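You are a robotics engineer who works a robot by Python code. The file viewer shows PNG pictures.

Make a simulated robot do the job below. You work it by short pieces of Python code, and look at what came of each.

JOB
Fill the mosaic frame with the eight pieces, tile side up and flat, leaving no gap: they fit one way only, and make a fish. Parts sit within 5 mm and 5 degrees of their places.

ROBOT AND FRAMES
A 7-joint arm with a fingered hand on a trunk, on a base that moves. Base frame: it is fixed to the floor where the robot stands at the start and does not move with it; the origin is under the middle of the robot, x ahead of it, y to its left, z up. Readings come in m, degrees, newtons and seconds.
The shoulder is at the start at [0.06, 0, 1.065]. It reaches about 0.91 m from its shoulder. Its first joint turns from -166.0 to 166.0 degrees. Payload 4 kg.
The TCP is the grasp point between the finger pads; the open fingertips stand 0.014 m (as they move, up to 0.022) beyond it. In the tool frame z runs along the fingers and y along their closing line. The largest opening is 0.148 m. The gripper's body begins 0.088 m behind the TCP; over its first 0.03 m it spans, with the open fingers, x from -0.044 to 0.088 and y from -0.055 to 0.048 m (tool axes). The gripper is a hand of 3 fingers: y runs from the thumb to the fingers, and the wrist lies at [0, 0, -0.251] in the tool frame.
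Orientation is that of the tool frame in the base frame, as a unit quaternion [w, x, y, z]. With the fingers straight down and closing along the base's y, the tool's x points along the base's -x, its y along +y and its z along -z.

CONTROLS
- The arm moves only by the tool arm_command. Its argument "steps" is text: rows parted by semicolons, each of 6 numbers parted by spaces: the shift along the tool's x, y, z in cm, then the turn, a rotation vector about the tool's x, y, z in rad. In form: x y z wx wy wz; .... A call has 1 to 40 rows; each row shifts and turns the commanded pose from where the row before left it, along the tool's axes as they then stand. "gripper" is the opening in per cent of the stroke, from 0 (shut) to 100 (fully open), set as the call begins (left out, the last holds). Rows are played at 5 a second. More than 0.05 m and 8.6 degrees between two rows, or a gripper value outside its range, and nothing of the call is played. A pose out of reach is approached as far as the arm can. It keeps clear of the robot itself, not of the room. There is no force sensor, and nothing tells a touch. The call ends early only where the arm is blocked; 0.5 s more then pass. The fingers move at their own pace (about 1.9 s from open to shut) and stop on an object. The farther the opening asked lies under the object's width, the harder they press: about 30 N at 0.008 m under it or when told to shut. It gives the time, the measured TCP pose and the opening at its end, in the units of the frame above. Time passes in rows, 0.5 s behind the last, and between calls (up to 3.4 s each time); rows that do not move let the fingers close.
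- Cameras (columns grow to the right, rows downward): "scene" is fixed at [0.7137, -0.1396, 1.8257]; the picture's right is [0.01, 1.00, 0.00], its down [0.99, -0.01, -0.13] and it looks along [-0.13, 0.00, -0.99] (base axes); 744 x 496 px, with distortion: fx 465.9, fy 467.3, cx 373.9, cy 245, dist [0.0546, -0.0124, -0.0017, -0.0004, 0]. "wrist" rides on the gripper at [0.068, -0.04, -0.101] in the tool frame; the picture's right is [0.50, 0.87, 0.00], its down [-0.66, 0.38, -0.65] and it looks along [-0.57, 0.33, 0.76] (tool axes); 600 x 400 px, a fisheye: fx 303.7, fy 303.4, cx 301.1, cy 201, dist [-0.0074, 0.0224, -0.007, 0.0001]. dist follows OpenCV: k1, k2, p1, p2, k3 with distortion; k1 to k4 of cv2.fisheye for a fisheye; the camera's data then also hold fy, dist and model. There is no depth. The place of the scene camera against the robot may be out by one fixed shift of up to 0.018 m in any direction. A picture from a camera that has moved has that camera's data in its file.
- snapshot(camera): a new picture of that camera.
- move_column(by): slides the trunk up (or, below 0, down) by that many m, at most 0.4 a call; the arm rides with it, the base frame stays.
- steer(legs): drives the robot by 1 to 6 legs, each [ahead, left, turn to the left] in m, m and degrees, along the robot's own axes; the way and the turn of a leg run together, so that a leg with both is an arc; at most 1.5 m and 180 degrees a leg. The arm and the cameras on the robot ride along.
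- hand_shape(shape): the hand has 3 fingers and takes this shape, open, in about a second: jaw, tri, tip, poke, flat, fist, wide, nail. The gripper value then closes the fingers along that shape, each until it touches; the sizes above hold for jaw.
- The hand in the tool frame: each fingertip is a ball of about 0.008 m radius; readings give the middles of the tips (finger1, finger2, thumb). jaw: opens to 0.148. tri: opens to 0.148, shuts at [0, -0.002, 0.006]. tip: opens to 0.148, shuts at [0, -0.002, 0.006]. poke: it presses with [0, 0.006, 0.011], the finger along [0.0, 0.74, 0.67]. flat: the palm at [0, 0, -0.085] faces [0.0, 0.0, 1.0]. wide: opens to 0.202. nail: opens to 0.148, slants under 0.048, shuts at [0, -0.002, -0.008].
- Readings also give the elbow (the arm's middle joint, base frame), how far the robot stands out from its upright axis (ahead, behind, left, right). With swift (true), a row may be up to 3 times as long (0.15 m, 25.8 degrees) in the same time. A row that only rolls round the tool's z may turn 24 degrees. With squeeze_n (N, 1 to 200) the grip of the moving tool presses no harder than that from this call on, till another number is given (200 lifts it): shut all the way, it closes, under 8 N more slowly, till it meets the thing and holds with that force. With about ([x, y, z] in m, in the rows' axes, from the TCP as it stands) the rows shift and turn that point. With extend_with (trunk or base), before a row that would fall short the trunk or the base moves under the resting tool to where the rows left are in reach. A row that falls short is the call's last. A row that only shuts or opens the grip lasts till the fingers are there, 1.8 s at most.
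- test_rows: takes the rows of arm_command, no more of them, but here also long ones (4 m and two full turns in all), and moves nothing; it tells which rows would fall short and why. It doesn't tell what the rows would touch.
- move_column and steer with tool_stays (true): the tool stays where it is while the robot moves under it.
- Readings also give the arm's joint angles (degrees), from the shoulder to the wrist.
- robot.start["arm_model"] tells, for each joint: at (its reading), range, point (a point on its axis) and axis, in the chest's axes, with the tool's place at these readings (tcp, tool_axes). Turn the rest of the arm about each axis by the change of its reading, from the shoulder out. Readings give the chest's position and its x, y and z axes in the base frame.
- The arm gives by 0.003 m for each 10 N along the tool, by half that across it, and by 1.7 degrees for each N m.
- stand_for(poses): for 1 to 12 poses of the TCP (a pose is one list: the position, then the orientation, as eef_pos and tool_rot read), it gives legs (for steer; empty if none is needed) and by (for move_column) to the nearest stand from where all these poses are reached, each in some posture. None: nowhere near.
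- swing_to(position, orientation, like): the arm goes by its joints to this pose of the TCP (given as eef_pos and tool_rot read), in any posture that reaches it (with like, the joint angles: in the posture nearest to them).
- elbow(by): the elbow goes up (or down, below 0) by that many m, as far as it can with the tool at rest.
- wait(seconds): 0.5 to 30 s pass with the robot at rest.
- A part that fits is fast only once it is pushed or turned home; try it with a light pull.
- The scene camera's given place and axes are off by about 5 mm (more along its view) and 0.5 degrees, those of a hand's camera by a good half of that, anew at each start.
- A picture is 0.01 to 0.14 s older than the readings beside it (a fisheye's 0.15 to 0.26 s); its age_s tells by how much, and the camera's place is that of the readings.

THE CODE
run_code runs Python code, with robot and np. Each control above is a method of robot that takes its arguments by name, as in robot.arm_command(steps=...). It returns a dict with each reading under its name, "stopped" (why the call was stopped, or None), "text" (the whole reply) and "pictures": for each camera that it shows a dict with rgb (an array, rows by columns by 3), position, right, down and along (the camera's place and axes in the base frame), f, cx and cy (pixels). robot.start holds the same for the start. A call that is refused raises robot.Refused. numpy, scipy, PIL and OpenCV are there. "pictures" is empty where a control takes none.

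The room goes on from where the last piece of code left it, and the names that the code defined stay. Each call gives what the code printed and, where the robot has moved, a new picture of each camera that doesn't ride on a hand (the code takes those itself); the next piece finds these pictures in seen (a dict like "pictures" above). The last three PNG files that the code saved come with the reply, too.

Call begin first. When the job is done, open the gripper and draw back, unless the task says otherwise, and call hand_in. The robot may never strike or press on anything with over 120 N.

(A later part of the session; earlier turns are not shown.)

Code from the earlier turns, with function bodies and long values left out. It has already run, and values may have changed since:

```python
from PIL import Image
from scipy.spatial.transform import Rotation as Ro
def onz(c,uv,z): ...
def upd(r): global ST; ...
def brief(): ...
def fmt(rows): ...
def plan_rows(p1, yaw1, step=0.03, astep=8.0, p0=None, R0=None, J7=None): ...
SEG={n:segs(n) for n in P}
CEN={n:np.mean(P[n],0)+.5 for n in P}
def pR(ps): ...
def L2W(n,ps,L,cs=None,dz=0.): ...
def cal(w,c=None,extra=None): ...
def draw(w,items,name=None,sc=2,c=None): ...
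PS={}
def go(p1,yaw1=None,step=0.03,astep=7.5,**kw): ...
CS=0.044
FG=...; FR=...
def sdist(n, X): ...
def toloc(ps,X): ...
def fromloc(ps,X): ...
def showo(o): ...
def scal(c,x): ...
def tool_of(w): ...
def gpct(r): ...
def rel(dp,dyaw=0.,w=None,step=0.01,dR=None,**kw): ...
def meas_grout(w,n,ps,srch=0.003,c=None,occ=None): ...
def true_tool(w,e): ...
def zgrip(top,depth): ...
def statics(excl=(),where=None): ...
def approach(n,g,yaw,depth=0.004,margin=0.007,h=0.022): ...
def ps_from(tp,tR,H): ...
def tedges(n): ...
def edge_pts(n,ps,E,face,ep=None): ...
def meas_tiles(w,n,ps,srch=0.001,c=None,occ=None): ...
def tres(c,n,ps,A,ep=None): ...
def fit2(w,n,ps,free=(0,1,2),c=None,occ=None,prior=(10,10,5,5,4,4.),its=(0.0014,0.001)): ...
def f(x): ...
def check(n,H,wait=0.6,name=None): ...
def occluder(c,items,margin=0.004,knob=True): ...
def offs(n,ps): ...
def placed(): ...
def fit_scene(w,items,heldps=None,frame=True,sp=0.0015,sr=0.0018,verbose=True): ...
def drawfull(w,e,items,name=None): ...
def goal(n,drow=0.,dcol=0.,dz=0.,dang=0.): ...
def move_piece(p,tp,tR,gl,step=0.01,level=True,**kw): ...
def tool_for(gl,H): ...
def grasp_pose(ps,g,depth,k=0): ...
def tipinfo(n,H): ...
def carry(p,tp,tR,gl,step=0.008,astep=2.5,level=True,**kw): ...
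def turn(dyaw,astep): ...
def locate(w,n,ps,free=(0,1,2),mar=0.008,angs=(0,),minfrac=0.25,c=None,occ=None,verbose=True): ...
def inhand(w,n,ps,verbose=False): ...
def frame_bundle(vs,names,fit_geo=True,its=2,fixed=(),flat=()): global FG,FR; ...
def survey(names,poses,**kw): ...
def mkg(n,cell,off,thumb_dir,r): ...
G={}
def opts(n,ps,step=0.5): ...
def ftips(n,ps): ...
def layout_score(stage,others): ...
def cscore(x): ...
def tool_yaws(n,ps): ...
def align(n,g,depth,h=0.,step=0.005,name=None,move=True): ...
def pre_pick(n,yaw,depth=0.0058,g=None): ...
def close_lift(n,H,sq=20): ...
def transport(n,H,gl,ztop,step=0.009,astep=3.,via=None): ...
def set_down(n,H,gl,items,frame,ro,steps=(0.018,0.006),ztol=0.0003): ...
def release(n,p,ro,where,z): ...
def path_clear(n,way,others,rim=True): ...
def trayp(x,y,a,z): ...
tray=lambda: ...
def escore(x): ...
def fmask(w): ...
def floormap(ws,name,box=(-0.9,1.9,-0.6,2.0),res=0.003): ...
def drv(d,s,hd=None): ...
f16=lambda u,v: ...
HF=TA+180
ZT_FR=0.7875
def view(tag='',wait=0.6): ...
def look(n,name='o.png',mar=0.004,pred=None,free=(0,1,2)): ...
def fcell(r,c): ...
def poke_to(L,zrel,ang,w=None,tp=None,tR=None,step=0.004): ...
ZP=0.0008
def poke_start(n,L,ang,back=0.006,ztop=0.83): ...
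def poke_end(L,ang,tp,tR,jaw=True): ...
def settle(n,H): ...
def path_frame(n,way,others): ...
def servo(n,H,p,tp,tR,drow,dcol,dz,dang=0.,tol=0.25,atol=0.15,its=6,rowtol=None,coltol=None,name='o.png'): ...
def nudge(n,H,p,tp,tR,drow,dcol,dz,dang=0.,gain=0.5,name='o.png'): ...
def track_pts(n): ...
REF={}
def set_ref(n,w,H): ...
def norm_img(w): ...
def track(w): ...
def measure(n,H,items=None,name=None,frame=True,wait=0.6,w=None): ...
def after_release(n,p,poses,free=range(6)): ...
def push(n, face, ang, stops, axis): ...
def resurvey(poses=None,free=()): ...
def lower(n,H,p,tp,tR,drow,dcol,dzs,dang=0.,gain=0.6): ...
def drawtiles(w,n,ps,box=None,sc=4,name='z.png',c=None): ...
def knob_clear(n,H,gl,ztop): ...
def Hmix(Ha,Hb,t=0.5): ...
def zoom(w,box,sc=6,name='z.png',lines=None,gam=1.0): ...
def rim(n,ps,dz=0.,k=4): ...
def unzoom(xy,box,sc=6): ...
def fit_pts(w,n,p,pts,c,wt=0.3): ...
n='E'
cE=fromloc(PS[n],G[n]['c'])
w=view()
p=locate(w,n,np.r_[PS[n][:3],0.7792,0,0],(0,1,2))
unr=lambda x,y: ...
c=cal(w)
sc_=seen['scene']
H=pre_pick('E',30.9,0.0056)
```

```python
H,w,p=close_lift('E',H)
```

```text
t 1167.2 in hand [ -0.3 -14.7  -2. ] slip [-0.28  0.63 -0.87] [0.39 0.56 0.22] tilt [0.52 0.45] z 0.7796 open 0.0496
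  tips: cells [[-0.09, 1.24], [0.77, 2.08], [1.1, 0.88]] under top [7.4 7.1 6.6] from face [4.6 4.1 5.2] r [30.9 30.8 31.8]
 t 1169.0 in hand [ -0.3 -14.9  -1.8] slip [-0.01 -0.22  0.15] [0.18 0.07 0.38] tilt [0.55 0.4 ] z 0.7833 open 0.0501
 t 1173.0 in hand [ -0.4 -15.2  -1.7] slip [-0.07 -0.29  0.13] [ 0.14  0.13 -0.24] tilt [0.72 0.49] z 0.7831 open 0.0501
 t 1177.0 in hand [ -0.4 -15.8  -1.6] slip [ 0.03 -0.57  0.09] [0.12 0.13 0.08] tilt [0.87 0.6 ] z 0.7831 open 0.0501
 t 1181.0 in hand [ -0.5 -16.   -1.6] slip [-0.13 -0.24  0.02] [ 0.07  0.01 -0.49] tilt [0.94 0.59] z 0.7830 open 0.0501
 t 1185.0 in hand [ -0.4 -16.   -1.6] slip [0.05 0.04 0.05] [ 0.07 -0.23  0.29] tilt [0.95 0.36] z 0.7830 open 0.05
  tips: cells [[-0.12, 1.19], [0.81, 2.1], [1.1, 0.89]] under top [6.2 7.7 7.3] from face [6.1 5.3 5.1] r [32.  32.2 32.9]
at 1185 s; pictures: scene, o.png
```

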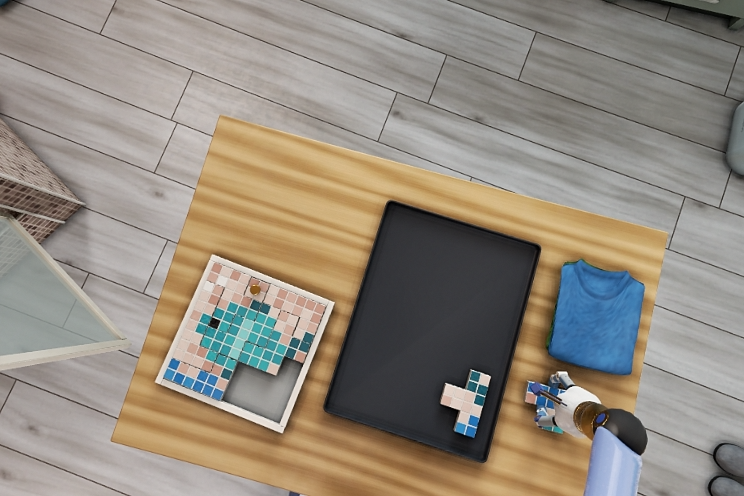

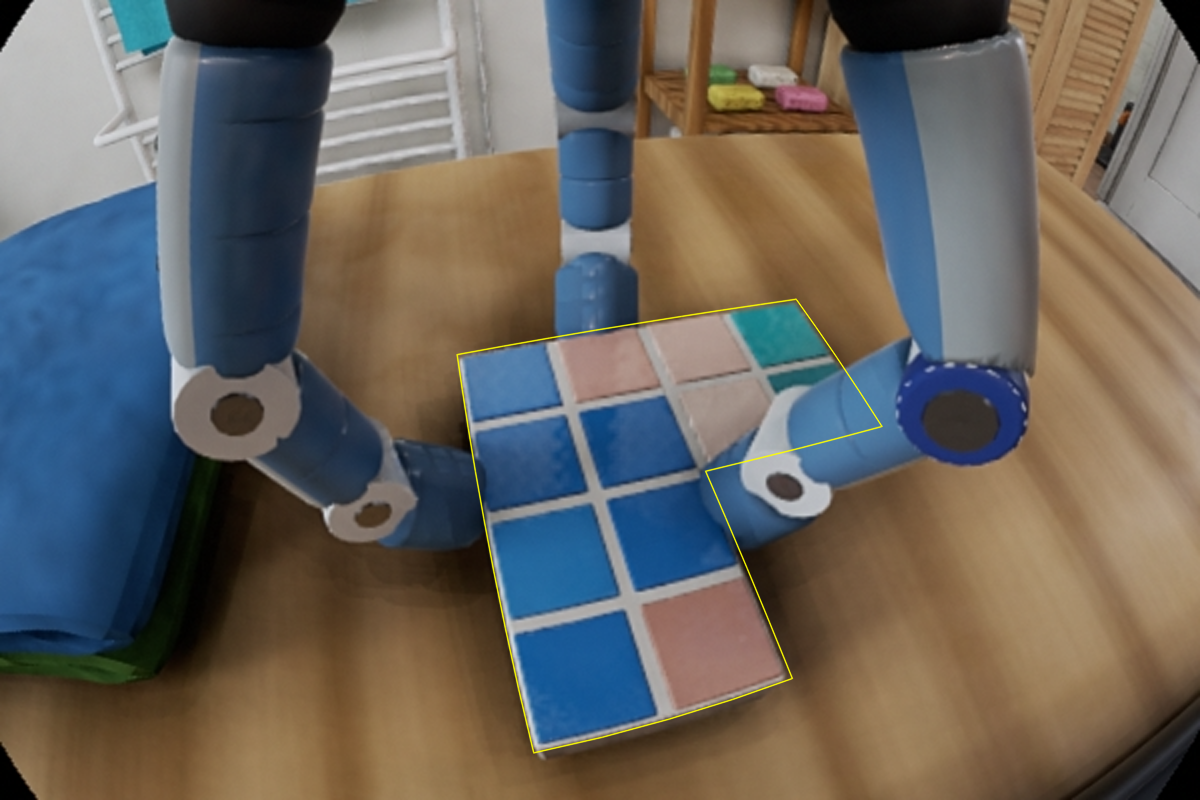

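```python
H,w,p=settle('E',H); H,w,p=check('E',H,wait=2); set_ref('E',w,H)
glE=goal('E',0.0,0.022)
t_,m_=knob_clear('E',H,glE,0.815); print(t_,m_); assert m_>0.04
transport('E',H,glE,0.815)
H,w,p,tp,tR=measure('E',H,name='o.png')
```

```text
t 1187.4 in hand [ -0.4 -16.   -1.5] slip [-0.    0.01  0.01] [0.02 0.02 0.01] tilt [0.98 0.37] z 0.7830 open 0.05
 t 1189.4 in hand [ -0.4 -16.1  -1.5] slip [ 0.01 -0.06  0.01] [-0.05  0.    0.12] tilt [0.93 0.39] z 0.7830 open 0.05
172.25914104496823 0.15988921434065753
 rows 73 turn 172.3
t 1207.1 p [ 0.9102 -0.3977  0.8169] yaw -156.93 z-axis [ 0.001 -0.004 -1.   ] open 0.0495 J [-15.8, 56.1, 42.3, 93.7, -47.0, 49.4, -51.3] base [1.4106, -0.1696, 164.0] chest [1.4088, -0.1704, 1.0913]
 scene {'A': 7, 'B': 54, 'C': 25, 'F': 34, 'G': 55} frame 22 e [-0.1  0.  -0.  -0.  -1.8  0. ] rms 0.80 sd [0.2  0.17 0.08]
 t 1207.7 E off [-1.31 18.84 -0.03 28.48 -1.98 -1.51] slip [-0.35  0.44  1.19] [0.36 1.42 0.22] ncc 0.85
at 1208 s; pictures: scene, o.png
```

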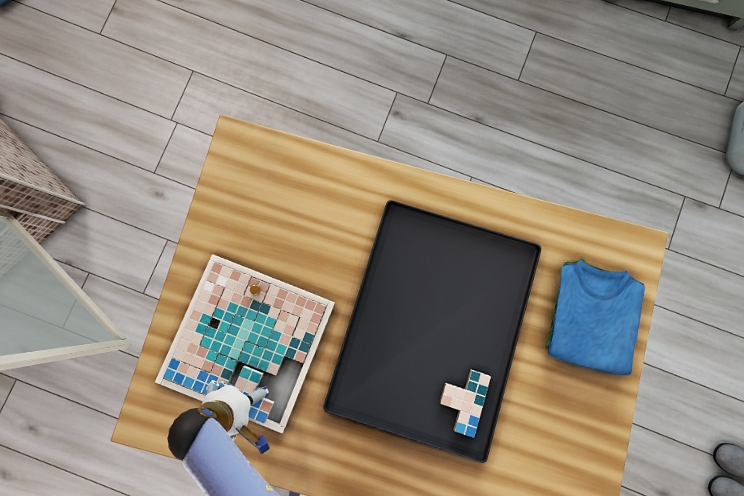

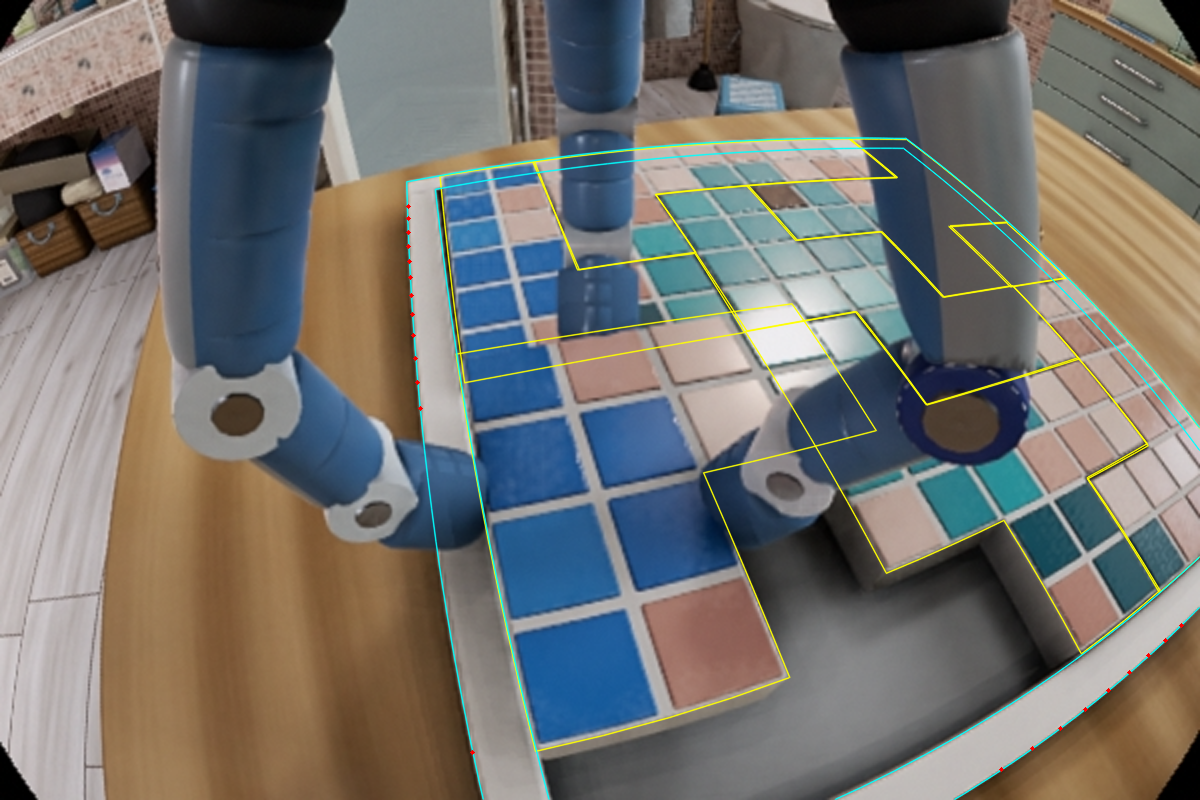

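```python
H0=REF['H']; pr_=ps_from(*tool_of(w),H0)
drawtiles(w,'E',pr_,(420,270,920,790),sc=5)
for st in (pr_,ps_from(*tool_of(w),H)):
    q,A_,sd=fit2(w,'E',st,range(6),its=(0.001,0.001)); tp_,tR_=tool_of(w); Hq=(tR_.inv().apply([q[0],q[1],q[3]]-tp_),tR_.inv()*Ro.from_matrix(pR(q)))
    r_=tres(cal(w),'E',q,A_); print(len(A_),'rms',np.sqrt(np.mean(r_**2)).round(2),((Hq[0]-H0[0])*1000).round(2),np.degrees((H0[1].inv()*Hq[1]).as_rotvec()).round(2)); tipinfo('E',Hq)
```

```text
55 rms 1.11 [-0.17 -0.01  0.47] [-0.37  0.12 -0.36]
  tips: cells [[-0.11, 1.19], [0.79, 2.09], [1.11, 0.88]] under top [6.4 7.1 6.1] from face [5.4 4.8 5.6] r [31.3 31.4 33.6]
55 rms 1.12 [-0.17 -0.02  0.49] [-0.36  0.16 -0.37]
  tips: cells [[-0.11, 1.19], [0.79, 2.09], [1.11, 0.88]] under top [6.4 7.1 6.1] from face [5.4 4.8 5.6] r [31.3 31.4 33.6]
at 1208 s; pictures: z.png
```

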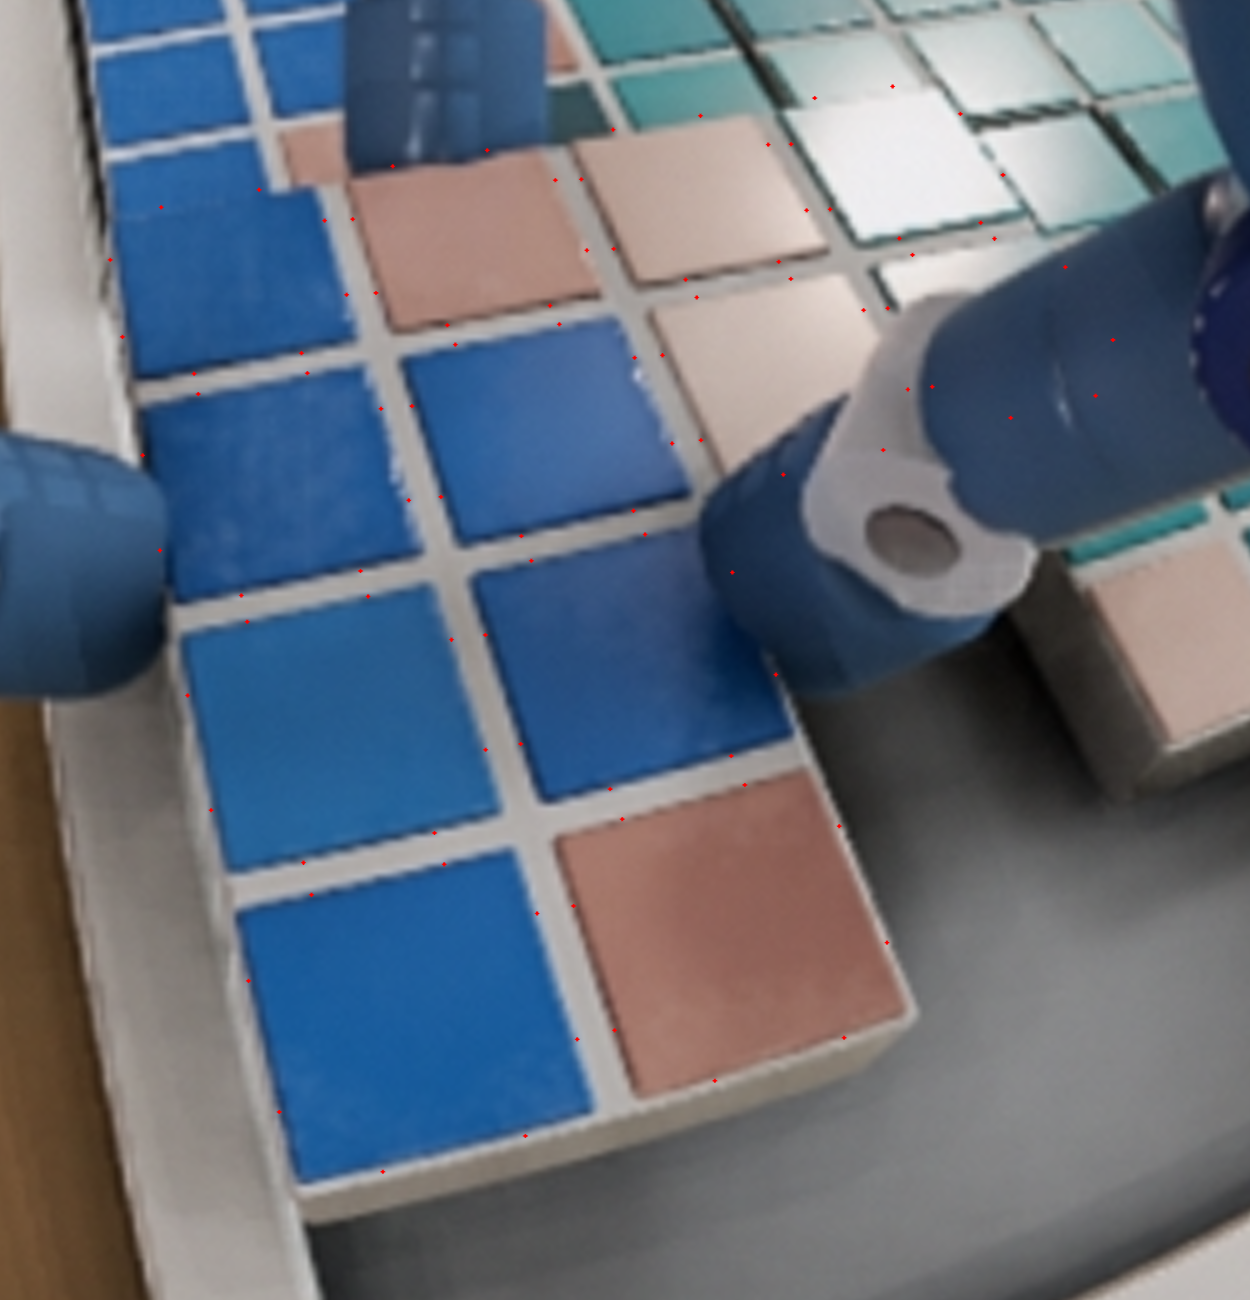

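```python
H=Hmix(H0,Hq,0.7); set_ref('E',w,H)
H,w,p,tp,tR=measure('E',H,w=w)
carry(p,tp,tR,goal('E',-0.0005,0.022,0.019),step=0.003,level=True)
H,w,p,tp,tR=measure('E',H,name='o.png')
H,p,tp,tR=servo('E',H,p,tp,tR,-0.0005,0.022,0.018,0.0,rowtol=0.5,coltol=1.5,atol=0.4,its=4)
H,p,tp,tR=lower('E',H,p,tp,tR,-0.0005,0.022,(0.012,0.0076))
print('tips over wall mm',(tp[2]-0.0127-FG['zw'])*1000)
```

```text
scene {'A': 7, 'B': 54, 'C': 24, 'F': 34, 'G': 52} frame 22 e [-0.1  0.  -0.  -0.  -1.7  0.1] rms 0.79 sd [0.2  0.17 0.08]
 t 1207.7 E off [-1.46 19.32 -0.52 29.34 -0.93 -0.53] slip [-0.  0.  0.] [ 0. -0. -0.] ncc 1.00
 scene {'A': 6, 'B': 52, 'C': 24, 'F': 29, 'G': 60} frame 21 e [ 1.  -0.4  0.6 -1.5 -1.2  0.4] rms 0.83 sd [0.2  0.17 0.08]
 t 1209.4 E off [-0.83 22.06 -0.07 19.28  0.06 -0.1 ] slip [ 0.02 -0.02 -0.04] [-0.05 -0.01 -0.02] ncc 0.99
 scene {'A': 6, 'B': 54, 'C': 23, 'F': 30, 'G': 64} frame 21 e [ 0.2  0.3  0.5 -0.2 -3.   1.4] rms 0.84 sd [0.19 0.16 0.08]
 t 1210.7 E off [-1.03 22.21  0.7  18.54 -0.02 -0.04] slip [ 0.25 -0.28 -0.16] [ 0.07 -0.06  0.75] ncc 0.98
 scene {'A': 7, 'B': 52, 'C': 23, 'F': 29, 'G': 66} frame 21 e [ 0.1  0.3  0.6 -0.8 -0.7  1.5] rms 0.84 sd [0.19 0.16 0.08]
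 t 1211.8 E off [-0.53 22.33  0.22 17.33 -0.02 -0.03] slip [-0.01  0.01  0.03] [ 0.01 -0.    0.01] ncc 0.98
 scene {'A': 7, 'B': 56, 'C': 25, 'F': 29, 'G': 64} frame 21 e [-0.2  0.3 -0.4 -0.4 -2.  -0.7] rms 0.86 sd [0.19 0.16 0.08]
 t 1213.0 E off [-0.32 21.13 -0.04 17.96 -0.02 -0.08] slip [-0.03 -0.03 -0.02] [-0.    0.03 -0.24] ncc 0.98
 scene {'A': 6, 'B': 58, 'C': 23, 'F': 29, 'G': 65} frame 21 e [-0.  -0.5  0.3 -0.9 -0.7  1.7] rms 0.88 sd [0.19 0.16 0.08]
 t 1214.5 E off [-0.32 21.86 -0.06 12.32  0.04 -0.05] slip [ 0.01 -0.   -0.02] [-0.05 -0.01 -0.  ] ncc 0.98
 scene {'A': 6, 'B': 53, 'C': 21, 'F': 27, 'G': 65} frame 23 e [ 0.  -0.3  1.  -0.  -1.9 -0.5] rms 0.89 sd [0.15 0.15 0.08]
 t 1216.0 E off [-0.39 21.63 -0.76  7.44 -0.12 -0.03] slip [-0.24 -0.05  0.13] [ 0.16 -0.02 -0.74] ncc 0.98
tips over wall mm -0.7407022043706135
at 1216 s; pictures: scene, o.png
```

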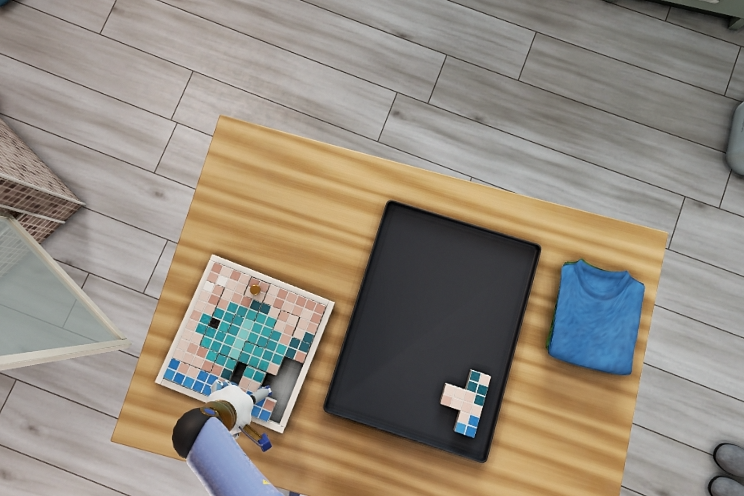

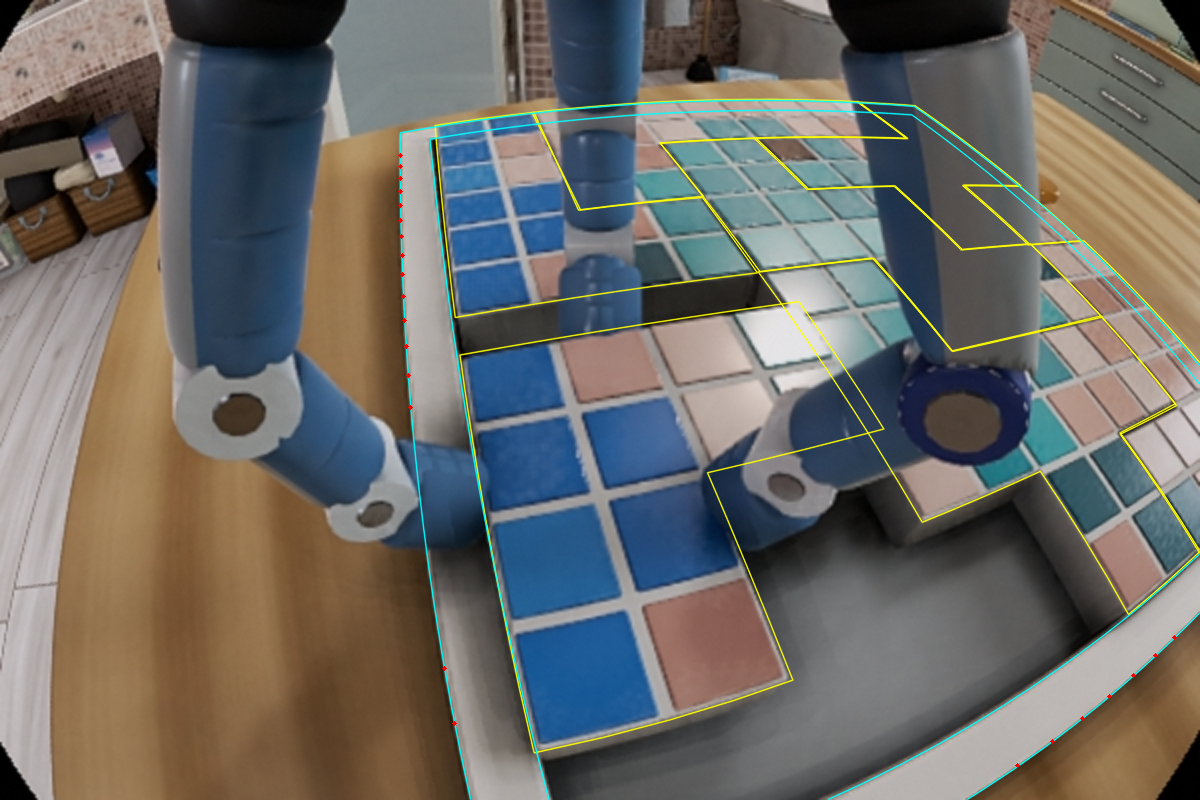

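```python
release('E',p,0.039,'frame',ZT_FR); REF.clear()
vs=after_release('E',p,[([0.075,0.05],0.85,140)])
```

```text
t 1222.6 E [-0.87 23.25 -1.06 -0.12  0.24 -0.15] n 90 tool row,col,z [75.2 49.3] 61.7
at 1223 s; pictures: scene, o.png
```

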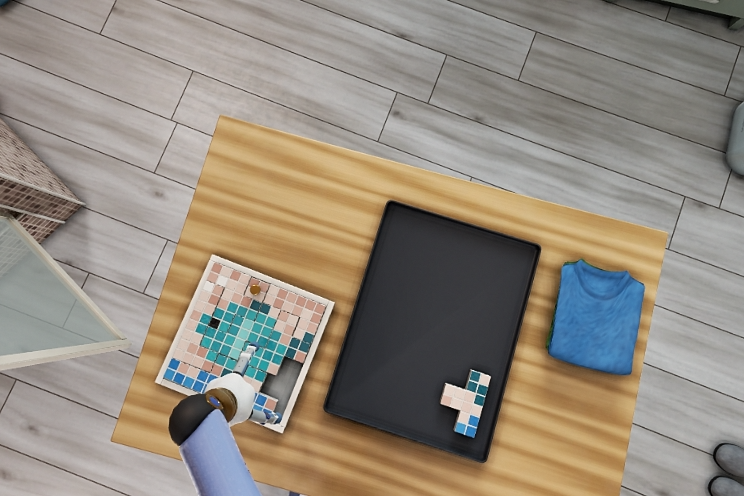

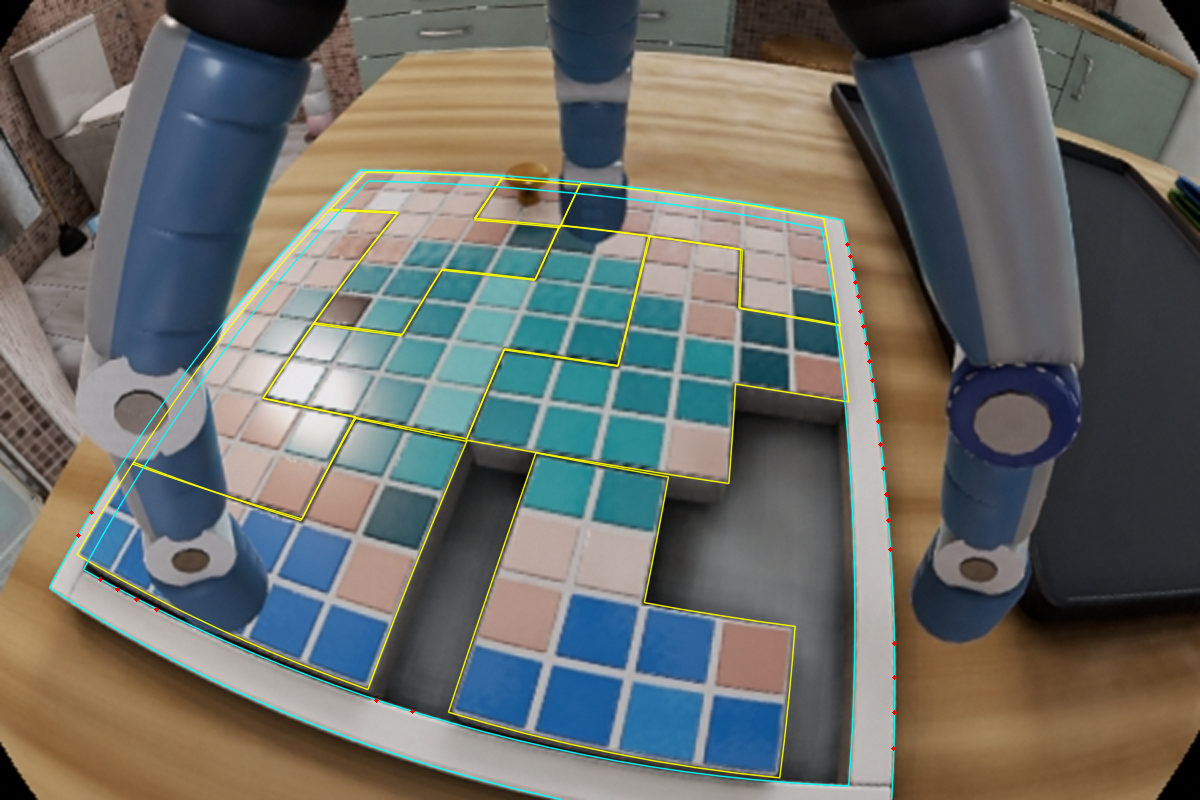

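```python
PS['E']=np.r_[PS['E'][:3],ZT_FR,0,0]
n='E'; face=fcell(5.2,5); ang=270
upd(robot.hand_shape(shape='poke'))
cur=offs(n,PS[n])[1]/1000; L0=face+[0,cur+0.0100]
go([*fromloc(FR,L0),0.85],FR[2]+ang-90); go([*fromloc(FR,L0),ZT_FR+0.022],step=0.015); w,tp,tR=look(n,name=None)
poke_to(L0,0.016,ang,tp=tp,tR=tR); w,tp,tR=look(n,name=None)
poke_to(L0,0.0042,ang,tp=tp,tR=tR); w,tp,tR=look(n,name=None)
for x,z in ((0.016,0.0025),(0.008,ZP),(0.001,ZP),(-0.0022,ZP)):
    poke_to(face+[0,x+0.007],z,ang,tp=tp,tR=tR,step=0.003); w,tp,tR=look(n,pred=goal(n,-0.0008,x+0.0005,0,-0.5),mar=0.005)
    if offs(n,PS[n])[1]>x*1000+3.5: print('lags'); break
```

```text
locate E ncc 0.43 vis 0.30 n 19 score 16 [-0.02 -0.34  0.05  0.    0.    0.  ] rms 0.61
 t 1226.9 E [-0.76 22.92 -1.    0.    0.    0.  ] n 19 tool row,col,z [ 96.9 120.2] 21.9
 locate E ncc 0.45 vis 0.36 n 14 score 13 [ 0.08 -0.2   0.02  0.    0.    0.  ] rms 0.35
 t 1228.2 E [-0.61 22.76 -0.98  0.    0.    0.  ] n 14 tool row,col,z [ 97.1 120.8] 16.0
 locate E ncc 0.48 vis 0.46 n 19 score 10 [0.14 0.13 0.25 0.   0.   0.  ] rms 1.18
 t 1229.8 E [-0.53 22.93 -0.73  0.    0.    0.  ] n 19 tool row,col,z [ 95.9 121.9] 3.8
 locate E ncc 0.54 vis 0.46 n 19 score 12 [ 0.25 -0.19 -0.89  0.    0.    0.  ] rms 0.96
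 t 1231.5 E [-0.49 16.41 -1.39  0.    0.    0.  ] n 19 tool row,col,z [ 96.9 111. ] 1.8
 locate E ncc 0.53 vis 0.47 n 19 score 11 [-0.02 -0.31 -0.71  0.    0.    0.  ] rms 1.02
 t 1232.9 E [-0.7   8.2  -1.21  0.    0.    0.  ] n 19 tool row,col,z [ 96.8 102.8] 1.2
 locate E ncc 0.53 vis 0.46 n 19 score 14 [ 0.22 -0.06 -0.58  0.    0.    0.  ] rms 0.86
 t 1234.5 E [-0.58  1.53 -1.08  0.    0.    0.  ] n 19 tool row,col,z [97.1 95.9] 1.0
 locate E ncc 0.53 vis 0.46 n 20 score 14 [0.09 0.31 0.08 0.   0.   0.  ] rms 0.76
 t 1235.7 E [-0.83 -1.38 -0.42  0.    0.    0.  ] n 20 tool row,col,z [96.2 93.9] 0.8
at 1236 s; pictures: scene, o.png
```

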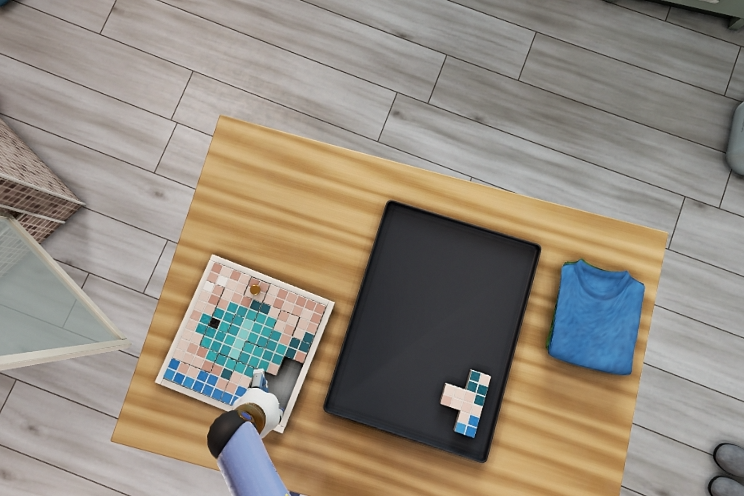

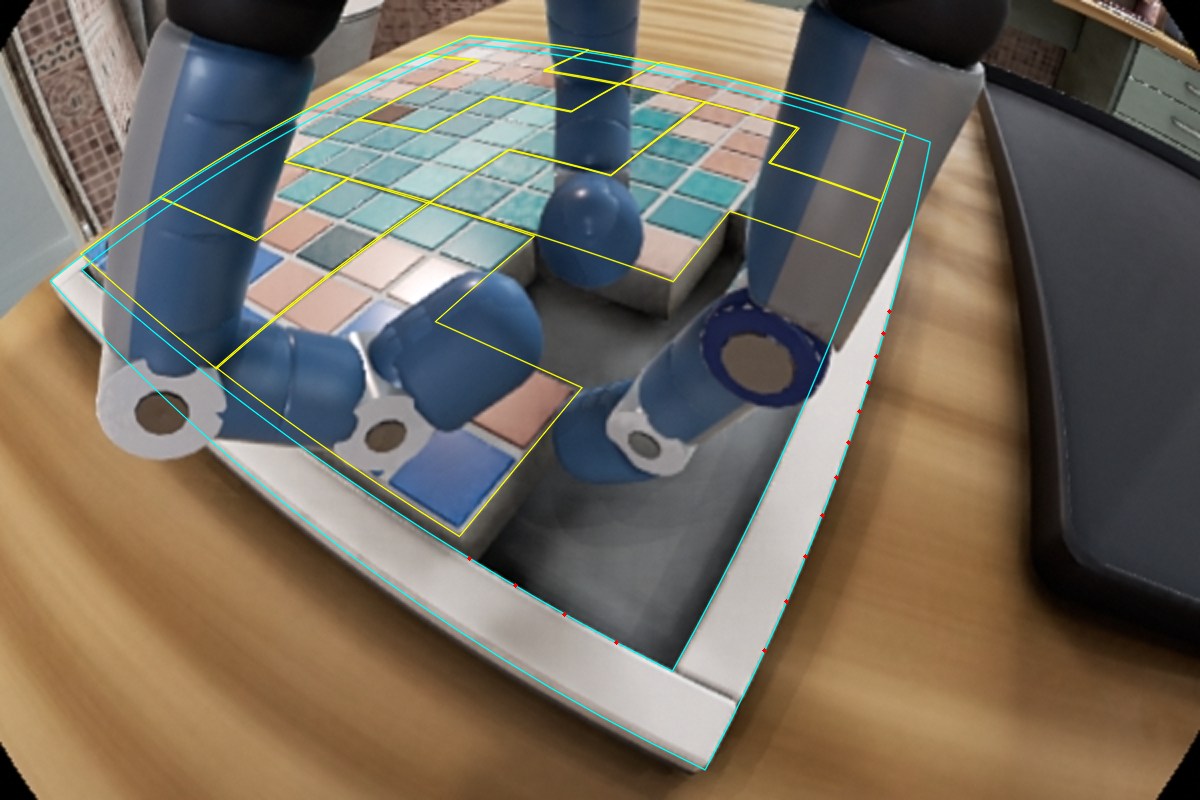

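```python
poke_to(face+[0,-0.0028+0.007],ZP,ang,tp=tp,tR=tR,step=0.002); w,tp,tR=look('E',name=None)
# B's side face
poke_to(fcell(5.2,5)+[0,0.014],0.003,ang,tp=tp,tR=tR,step=0.004); w,tp,tR=look('B',name=None)
poke_to(fcell(3.6,5)+[0,0.014],0.003,ang,tp=tp,tR=tR,step=0.008); w,tp,tR=look('B',name=None)
poke_to(fcell(3.6,5)+[0,0.008],ZP,ang,tp=tp,tR=tR,step=0.003); w,tp,tR=look('B',name=None)
poke_to(fcell(3.6,5)+[0,-0.0016+0.0069],ZP,ang,tp=tp,tR=tR,step=0.002); w,tp,tR=look('B')
poke_end(None,ang,tp,tR,jaw=False)
print(robot.test_rows(steps=fmt(plan_rows([*fromloc(FR,fcell(4.7,4.2)),0.85],FR[2]-90)))['text'][:300]); brief()
```

```text
locate E ncc 0.56 vis 0.45 n 20 score 16 [-0.21 -0.26 -0.13  0.    0.    0.  ] rms 0.57
 t 1236.9 E [-0.93 -1.7  -0.55  0.    0.    0.  ] n 20 tool row,col,z [97.  91.8] 1.2
 t 1238.5 B [-1.79 -0.17  0.27  0.08 -0.02 -0.01] n 31 tool row,col,z [ 97.1 101.6] 2.3
 locate B ncc 0.55 vis 0.38 n 25 score 16 [ 0.26 -0.39  0.43  0.    0.    0.  ] rms 0.94
 t 1241.4 B [-1.41 -0.44  0.7   0.08 -0.02 -0.01] n 25 tool row,col,z [ 26.1 102.9] 3.6
 t 1242.8 B [-1.49 -0.35  0.6   0.08 -0.02 -0.01] n 35 tool row,col,z [26.3 95.6] 1.4
 t 1244.2 B [-1.46 -0.96  0.17  0.08 -0.02 -0.01] n 33 tool row,col,z [26.9 93.7] 1.0
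every row is in reach
fingertips at the last pose, as now bent (base frame): [[0.9, -0.368, 0.881], [0.887, -0.398, 0.881], [0.884, -0.379, 0.842]]
t 1246.4 p [ 0.8564 -0.3193  0.8509] yaw 158.44 z-axis [ 0.002 -0.    -1.   ] open 0.0 J [-10.8, 51.2, 35.3, 89.0, -35.1, 51.2, -25.9] base [1.4107, -0.1696, 164.0] chest [1.4091, -0.1704, 1.0912]
at 1246 s; pictures: scene, o.png
```

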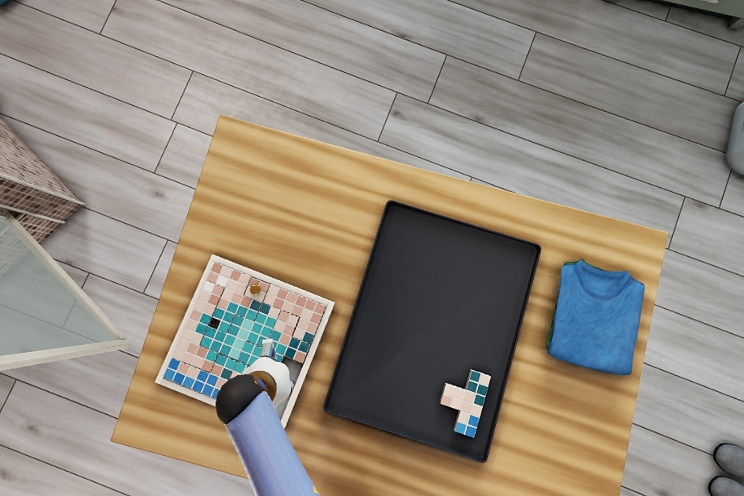

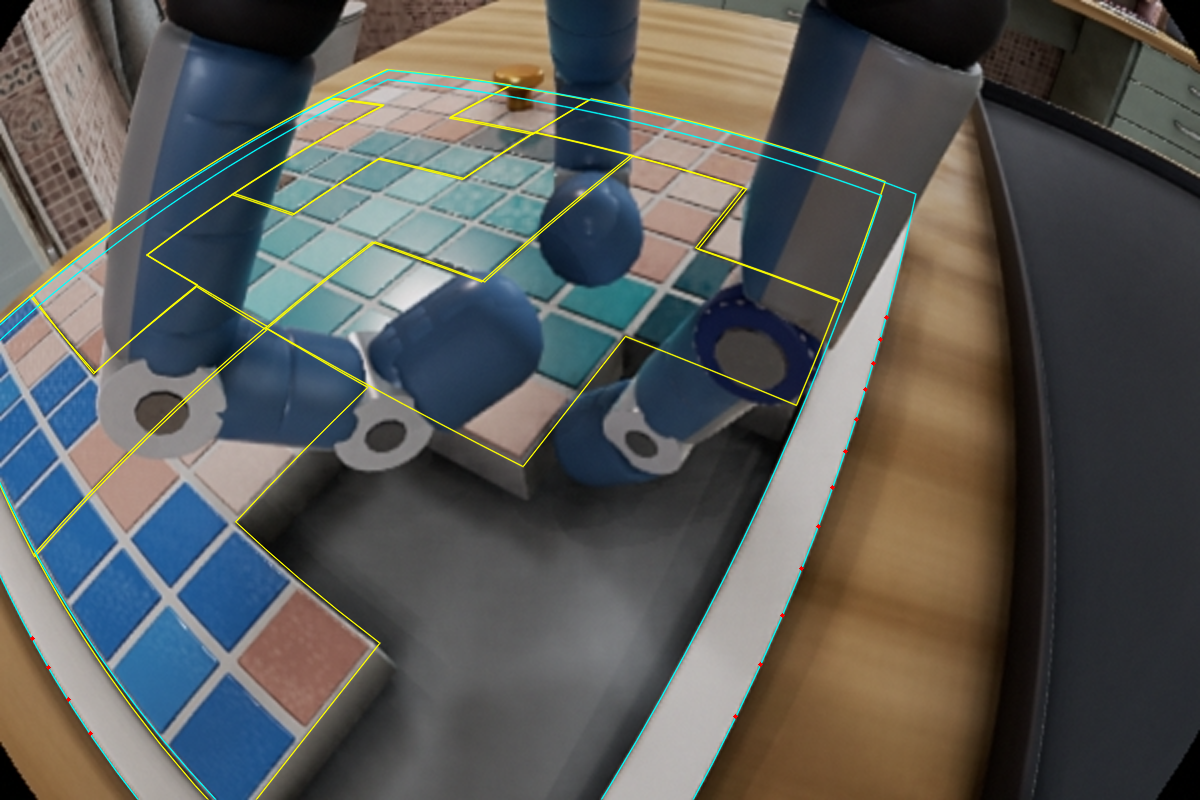

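```python
tp,tR=push('E',fcell(5,4.3),0,[0.0009],0)
poke_end(None,0,tp,tR,jaw=True)
vs=resurvey([([0.06,0.06],0.855,200),([0.06,0.05],0.855,128),([0.06,0.06],0.855,50)],free=('E',))
```

```text
locate E ncc 0.93 vis 0.40 n 18 score 13 [0.53 0.08 0.36 0.   0.   0.  ] rms 0.91
 t 1250.7 E [-0.46 -1.42 -0.18  0.    0.    0.  ] n 18 tool row,col,z [75.2 56.6] 18.8
 locate E failed 0.884066225940667 0.2957990702479339
 t 1252.6 E None n None tool row,col,z [72.4 57.1] 0.8
 locate E ncc 0.91 vis 0.34 n 18 score 11 [-0.23  0.32 -0.38  0.    0.    0.  ] rms 0.92
 t 1254.1 E [ 0.46 -1.21 -0.51  0.    0.    0.  ] n 18 tool row,col,z [82.2 57.4] 0.4
FR [  0.7952  -0.401  -21.7596] {'hi': 0.1324, 'ho': 0.1458, 'zw': 0.7815} rms 0.81 [36, 32, 37]
  A n 50 off [-1.95 -1.63  0.22  0.04  0.    0.  ]
  B n 379 off [-1.58 -0.96 -0.05  0.    0.01 -0.01]
  C n 274 off [-1.94 -0.28 -0.07  0.04  0.    0.01]
  D n 103 off [-1.09 -0.49 -0.08  0.03 -0.    0.  ]
  E n 239 off [ 0.02 -1.33 -1.09 -0.13  0.6   0.23]
  F n 92 off [-1.18 -0.06 -0.19  0.03  0.   -0.01]
  G n 208 off [-1.55 -0.63 -0.69  0.06  0.01 -0.  ]
  # n 13 off [ 0.34  0.07  0.14  0.04 -0.    0.  ]
at 1266 s; pictures: scene, o.png
```

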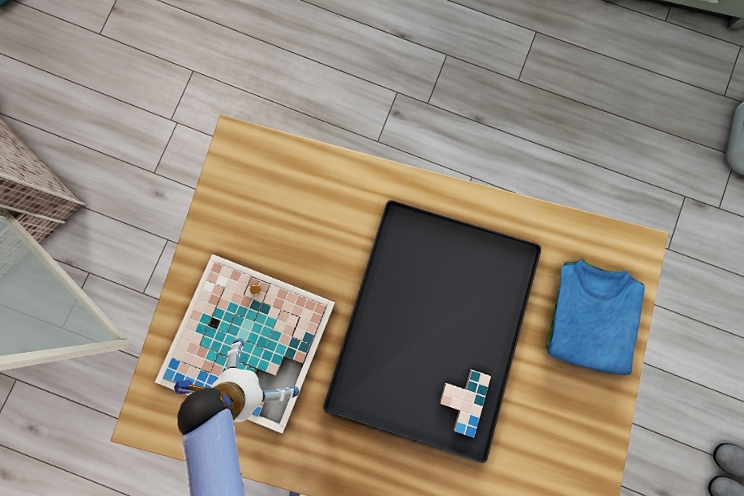

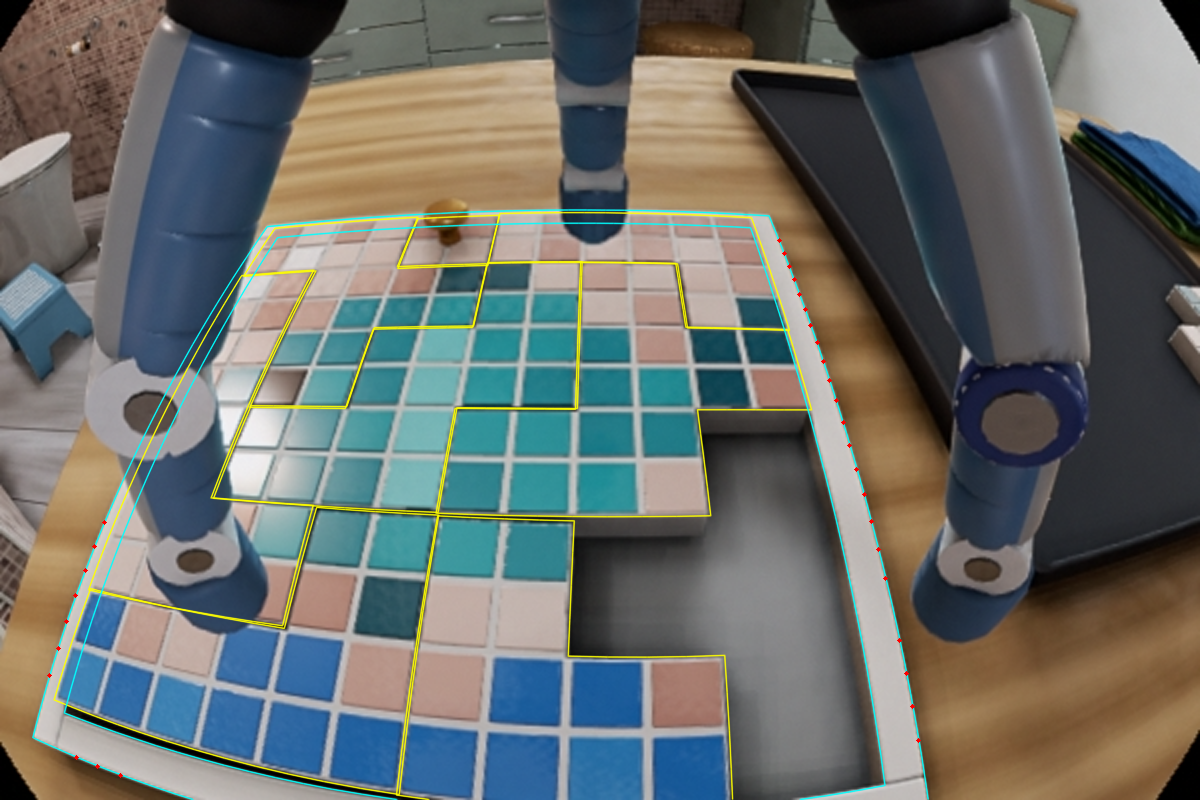

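```python
PS['E']=np.r_[PS['E'][:3],ZT_FR,0,0]
def gapH(dr,dc,da,walls=True,nb=True):
    ps=goal('H',dr/1000,dc/1000,0,da); X=rim('H',ps,0,8)[:,:2]
    cs_=np.array([[0,1],[0,2],[3,1],[3,2],[1,0],[2,0]],float); cs_+=np.array([[1,1],[1,-1],[-1,1],[-1,-1],[1,1],[-1,1]])*0.0007/CS
    Xc=L2W('H',ps,cs_)[:,:2]
    o=[]
    for m,d in SEG['H'][1]:
        tv=np.array([-d[1],d[0]]); o.append(m-d*0.0007/CS+np.linspace(-.22,.22,3)[:,None]*tv)
    X=np.vstack([L2W('H',ps,np.vstack(o))[:,:2],Xc])
    g={k:(sdist(k,toloc(PS[k],X))[0].min()+0.0007)*1000 for k in 'BE'}; L=toloc(FR,X); g['wr']=(0.1327-L[:,0].max())*1000; g['wc']=(0.1327-L[:,1].max())*1000
    return g
from scipy.optimize import minimize
r_=minimize(lambda x:-min(gapH(*x).values()),[-0.5,-0.4,0],method='Nelder-Mead',options=dict(initial_simplex=[[-.5,-.4,0],[-1,-.4,0],[-.5,-.9,0],[-.5,-.4,-.4]]))
print(r_.x.round(2),{k:round(v,2) for k,v in gapH(*r_.x).items()}); print({k:round(v,2) for k,v in gapH(-0.9,-0.5,-0.1).items()})
n='H'; cH=fromloc(PS[n],G[n]['c'])
go([*cH,0.87],163.8,gripper=gpct(0.045))
w=view(); p=locate(w,n,PS[n],(0,1,2)); PS[n]=p
H=pre_pick('H',163.8,0.0050); brief()
```

```text
[-0.63 -0.53  0.  ] {'B': np.float64(2.54), 'E': np.float64(1.93), 'wr': np.float64(2.03), 'wc': np.float64(1.93)}
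{'B': np.float64(2.65), 'E': np.float64(1.99), 'wr': np.float64(2.24), 'wc': np.float64(1.79)}
 locate H ncc 0.84 vis 0.99 n 84 score 54 [ 0.29  0.55 -2.01  0.    0.    0.  ] rms 0.89
 locate H ncc 0.89 vis 1.00 n 90 score 56 [-1.66 -0.41 -0.14  0.53  0.    0.  ] rms 0.89
  corr [-1.4  0.2 -5.3] [-0.18 -0.07 -2.57]
 locate H ncc 0.89 vis 1.00 n 92 score 55 [-0.   -0.82 -0.19  0.81  0.    0.  ] rms 0.97
  corr [ 0.5 -0.9 -1. ] [-0.16  0.06  0.11]
 locate H ncc 0.88 vis 1.00 n 88 score 53 [ 0.08 -0.77 -0.2   0.87  0.    0.  ] rms 0.98
  corr [ 0.6 -0.9 -1. ] [-0.16  0.06  0.09]
 locate H ncc 0.87 vis 1.00 n 88 score 55 [-1.26  0.06 -0.13  0.7   0.    0.  ] rms 0.90
  corr [ -0.3   0.9 -17.2] [0.38 0.09 0.06]
 locate H ncc 0.87 vis 0.99 n 87 score 51 [-2.33 -2.11 -0.08  0.59  0.    0.  ] rms 1.08
  corr [ 0.5 -0.1  0.8] [-0.08  0.01  0.12]
[[0.0391, 0.0223, 0.006], [-0.0387, 0.0219, 0.0061], [-0.0005, -0.0447, 0.0062]]
t 1277.7 p [0.9228 0.0737 0.7838] yaw 161.47 z-axis [ 0.     0.002 -1.   ] open 0.0739 J [35.1, 54.5, 31.7, 97.7, -41.7, 40.2, -68.5] base [1.4106, -0.1696, 164.0] chest [1.4091, -0.1704, 1.093]
at 1278 s; pictures: scene, o.png
```

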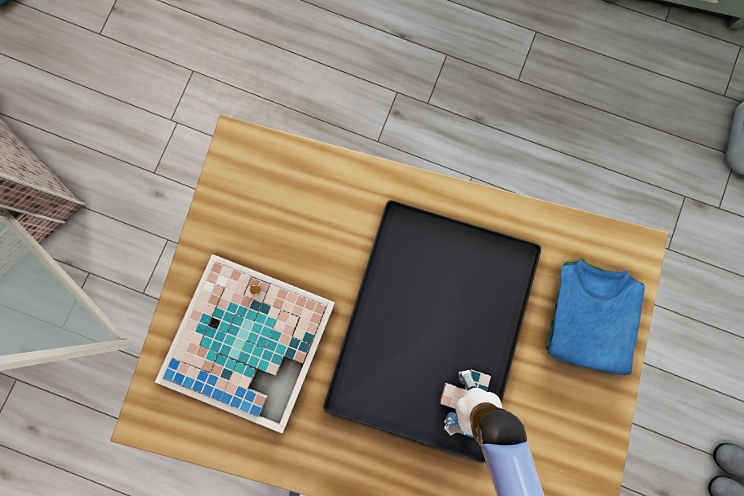

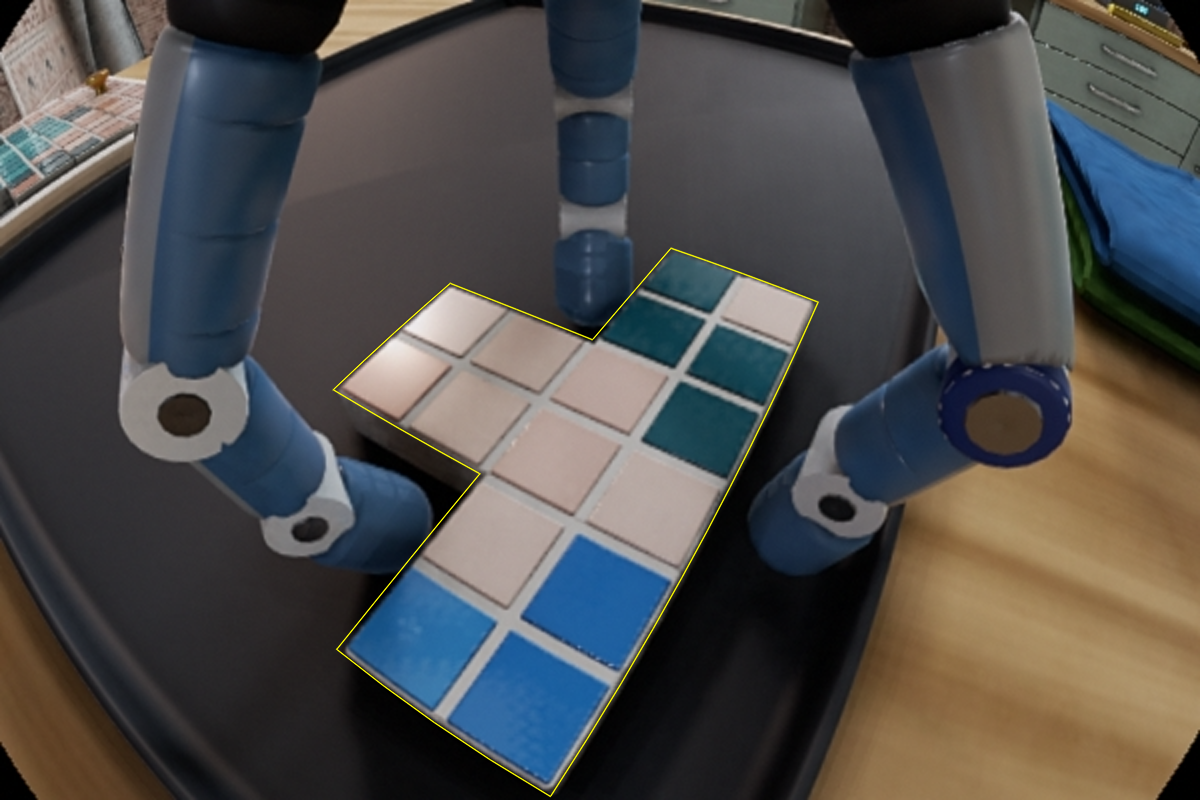

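```python
p,w,d=align('H',G['H'],0.0050,0.,step=0.003); p,w,d=align('H',G['H'],0.0050,0.,move=False)
tp,tR=tool_of(w); H=(tR.inv().apply([p[0],p[1],p[3]]-tp),tR.inv()*Ro.from_matrix(pR(p)))
H,w,p=close_lift('H',H)
```

```text
locate H ncc 0.87 vis 0.99 n 90 score 52 [-2.33 -2.12 -0.09  0.57  0.    0.  ] rms 1.07
  corr [ 0.5 -0.2  0.8] [-0.08  0.01  0.11]
 locate H ncc 0.88 vis 0.99 n 82 score 51 [-1.13 -0.01 -0.22  1.78  0.    0.  ] rms 1.03
  corr [-0.3 -0.1  0.1] [-0.13  0.07  0.09]
 t 1282.7 in hand [ 1.9 -0.6 -1.6] slip [ 2.17 -1.67 -1.16] [-0.17  0.05 -1.51] tilt [-0.15  0.11] z 0.7864 open 0.0549
  tips: cells [[2.08, 0.86], [0.9, 0.88], [1.44, 2.09]] under top [6.5 6.6 7.3] from face [4.4 5.3 4.6] r [32.2 29.2 37.5]
 t 1284.6 in hand [ 1.9 -0.6 -1.5] slip [ 0.05 -0.05  0.09] [-0.07  0.06  0.26] tilt [-0.21  0.23] z 0.7888 open 0.0549
 t 1288.6 in hand [ 2.  -0.6 -1.6] slip [ 0.07 -0.   -0.09] [ 0.22 -0.03  0.08] tilt [-0.02  0.12] z 0.7889 open 0.0549
  tips: cells [[2.1, 0.89], [0.89, 0.89], [1.44, 2.1]] under top [6.9 6.6 7.2] from face [4.9 5.5 5.2] r [31.9 29.2 38.2]
at 1289 s; pictures: scene, o.png
```

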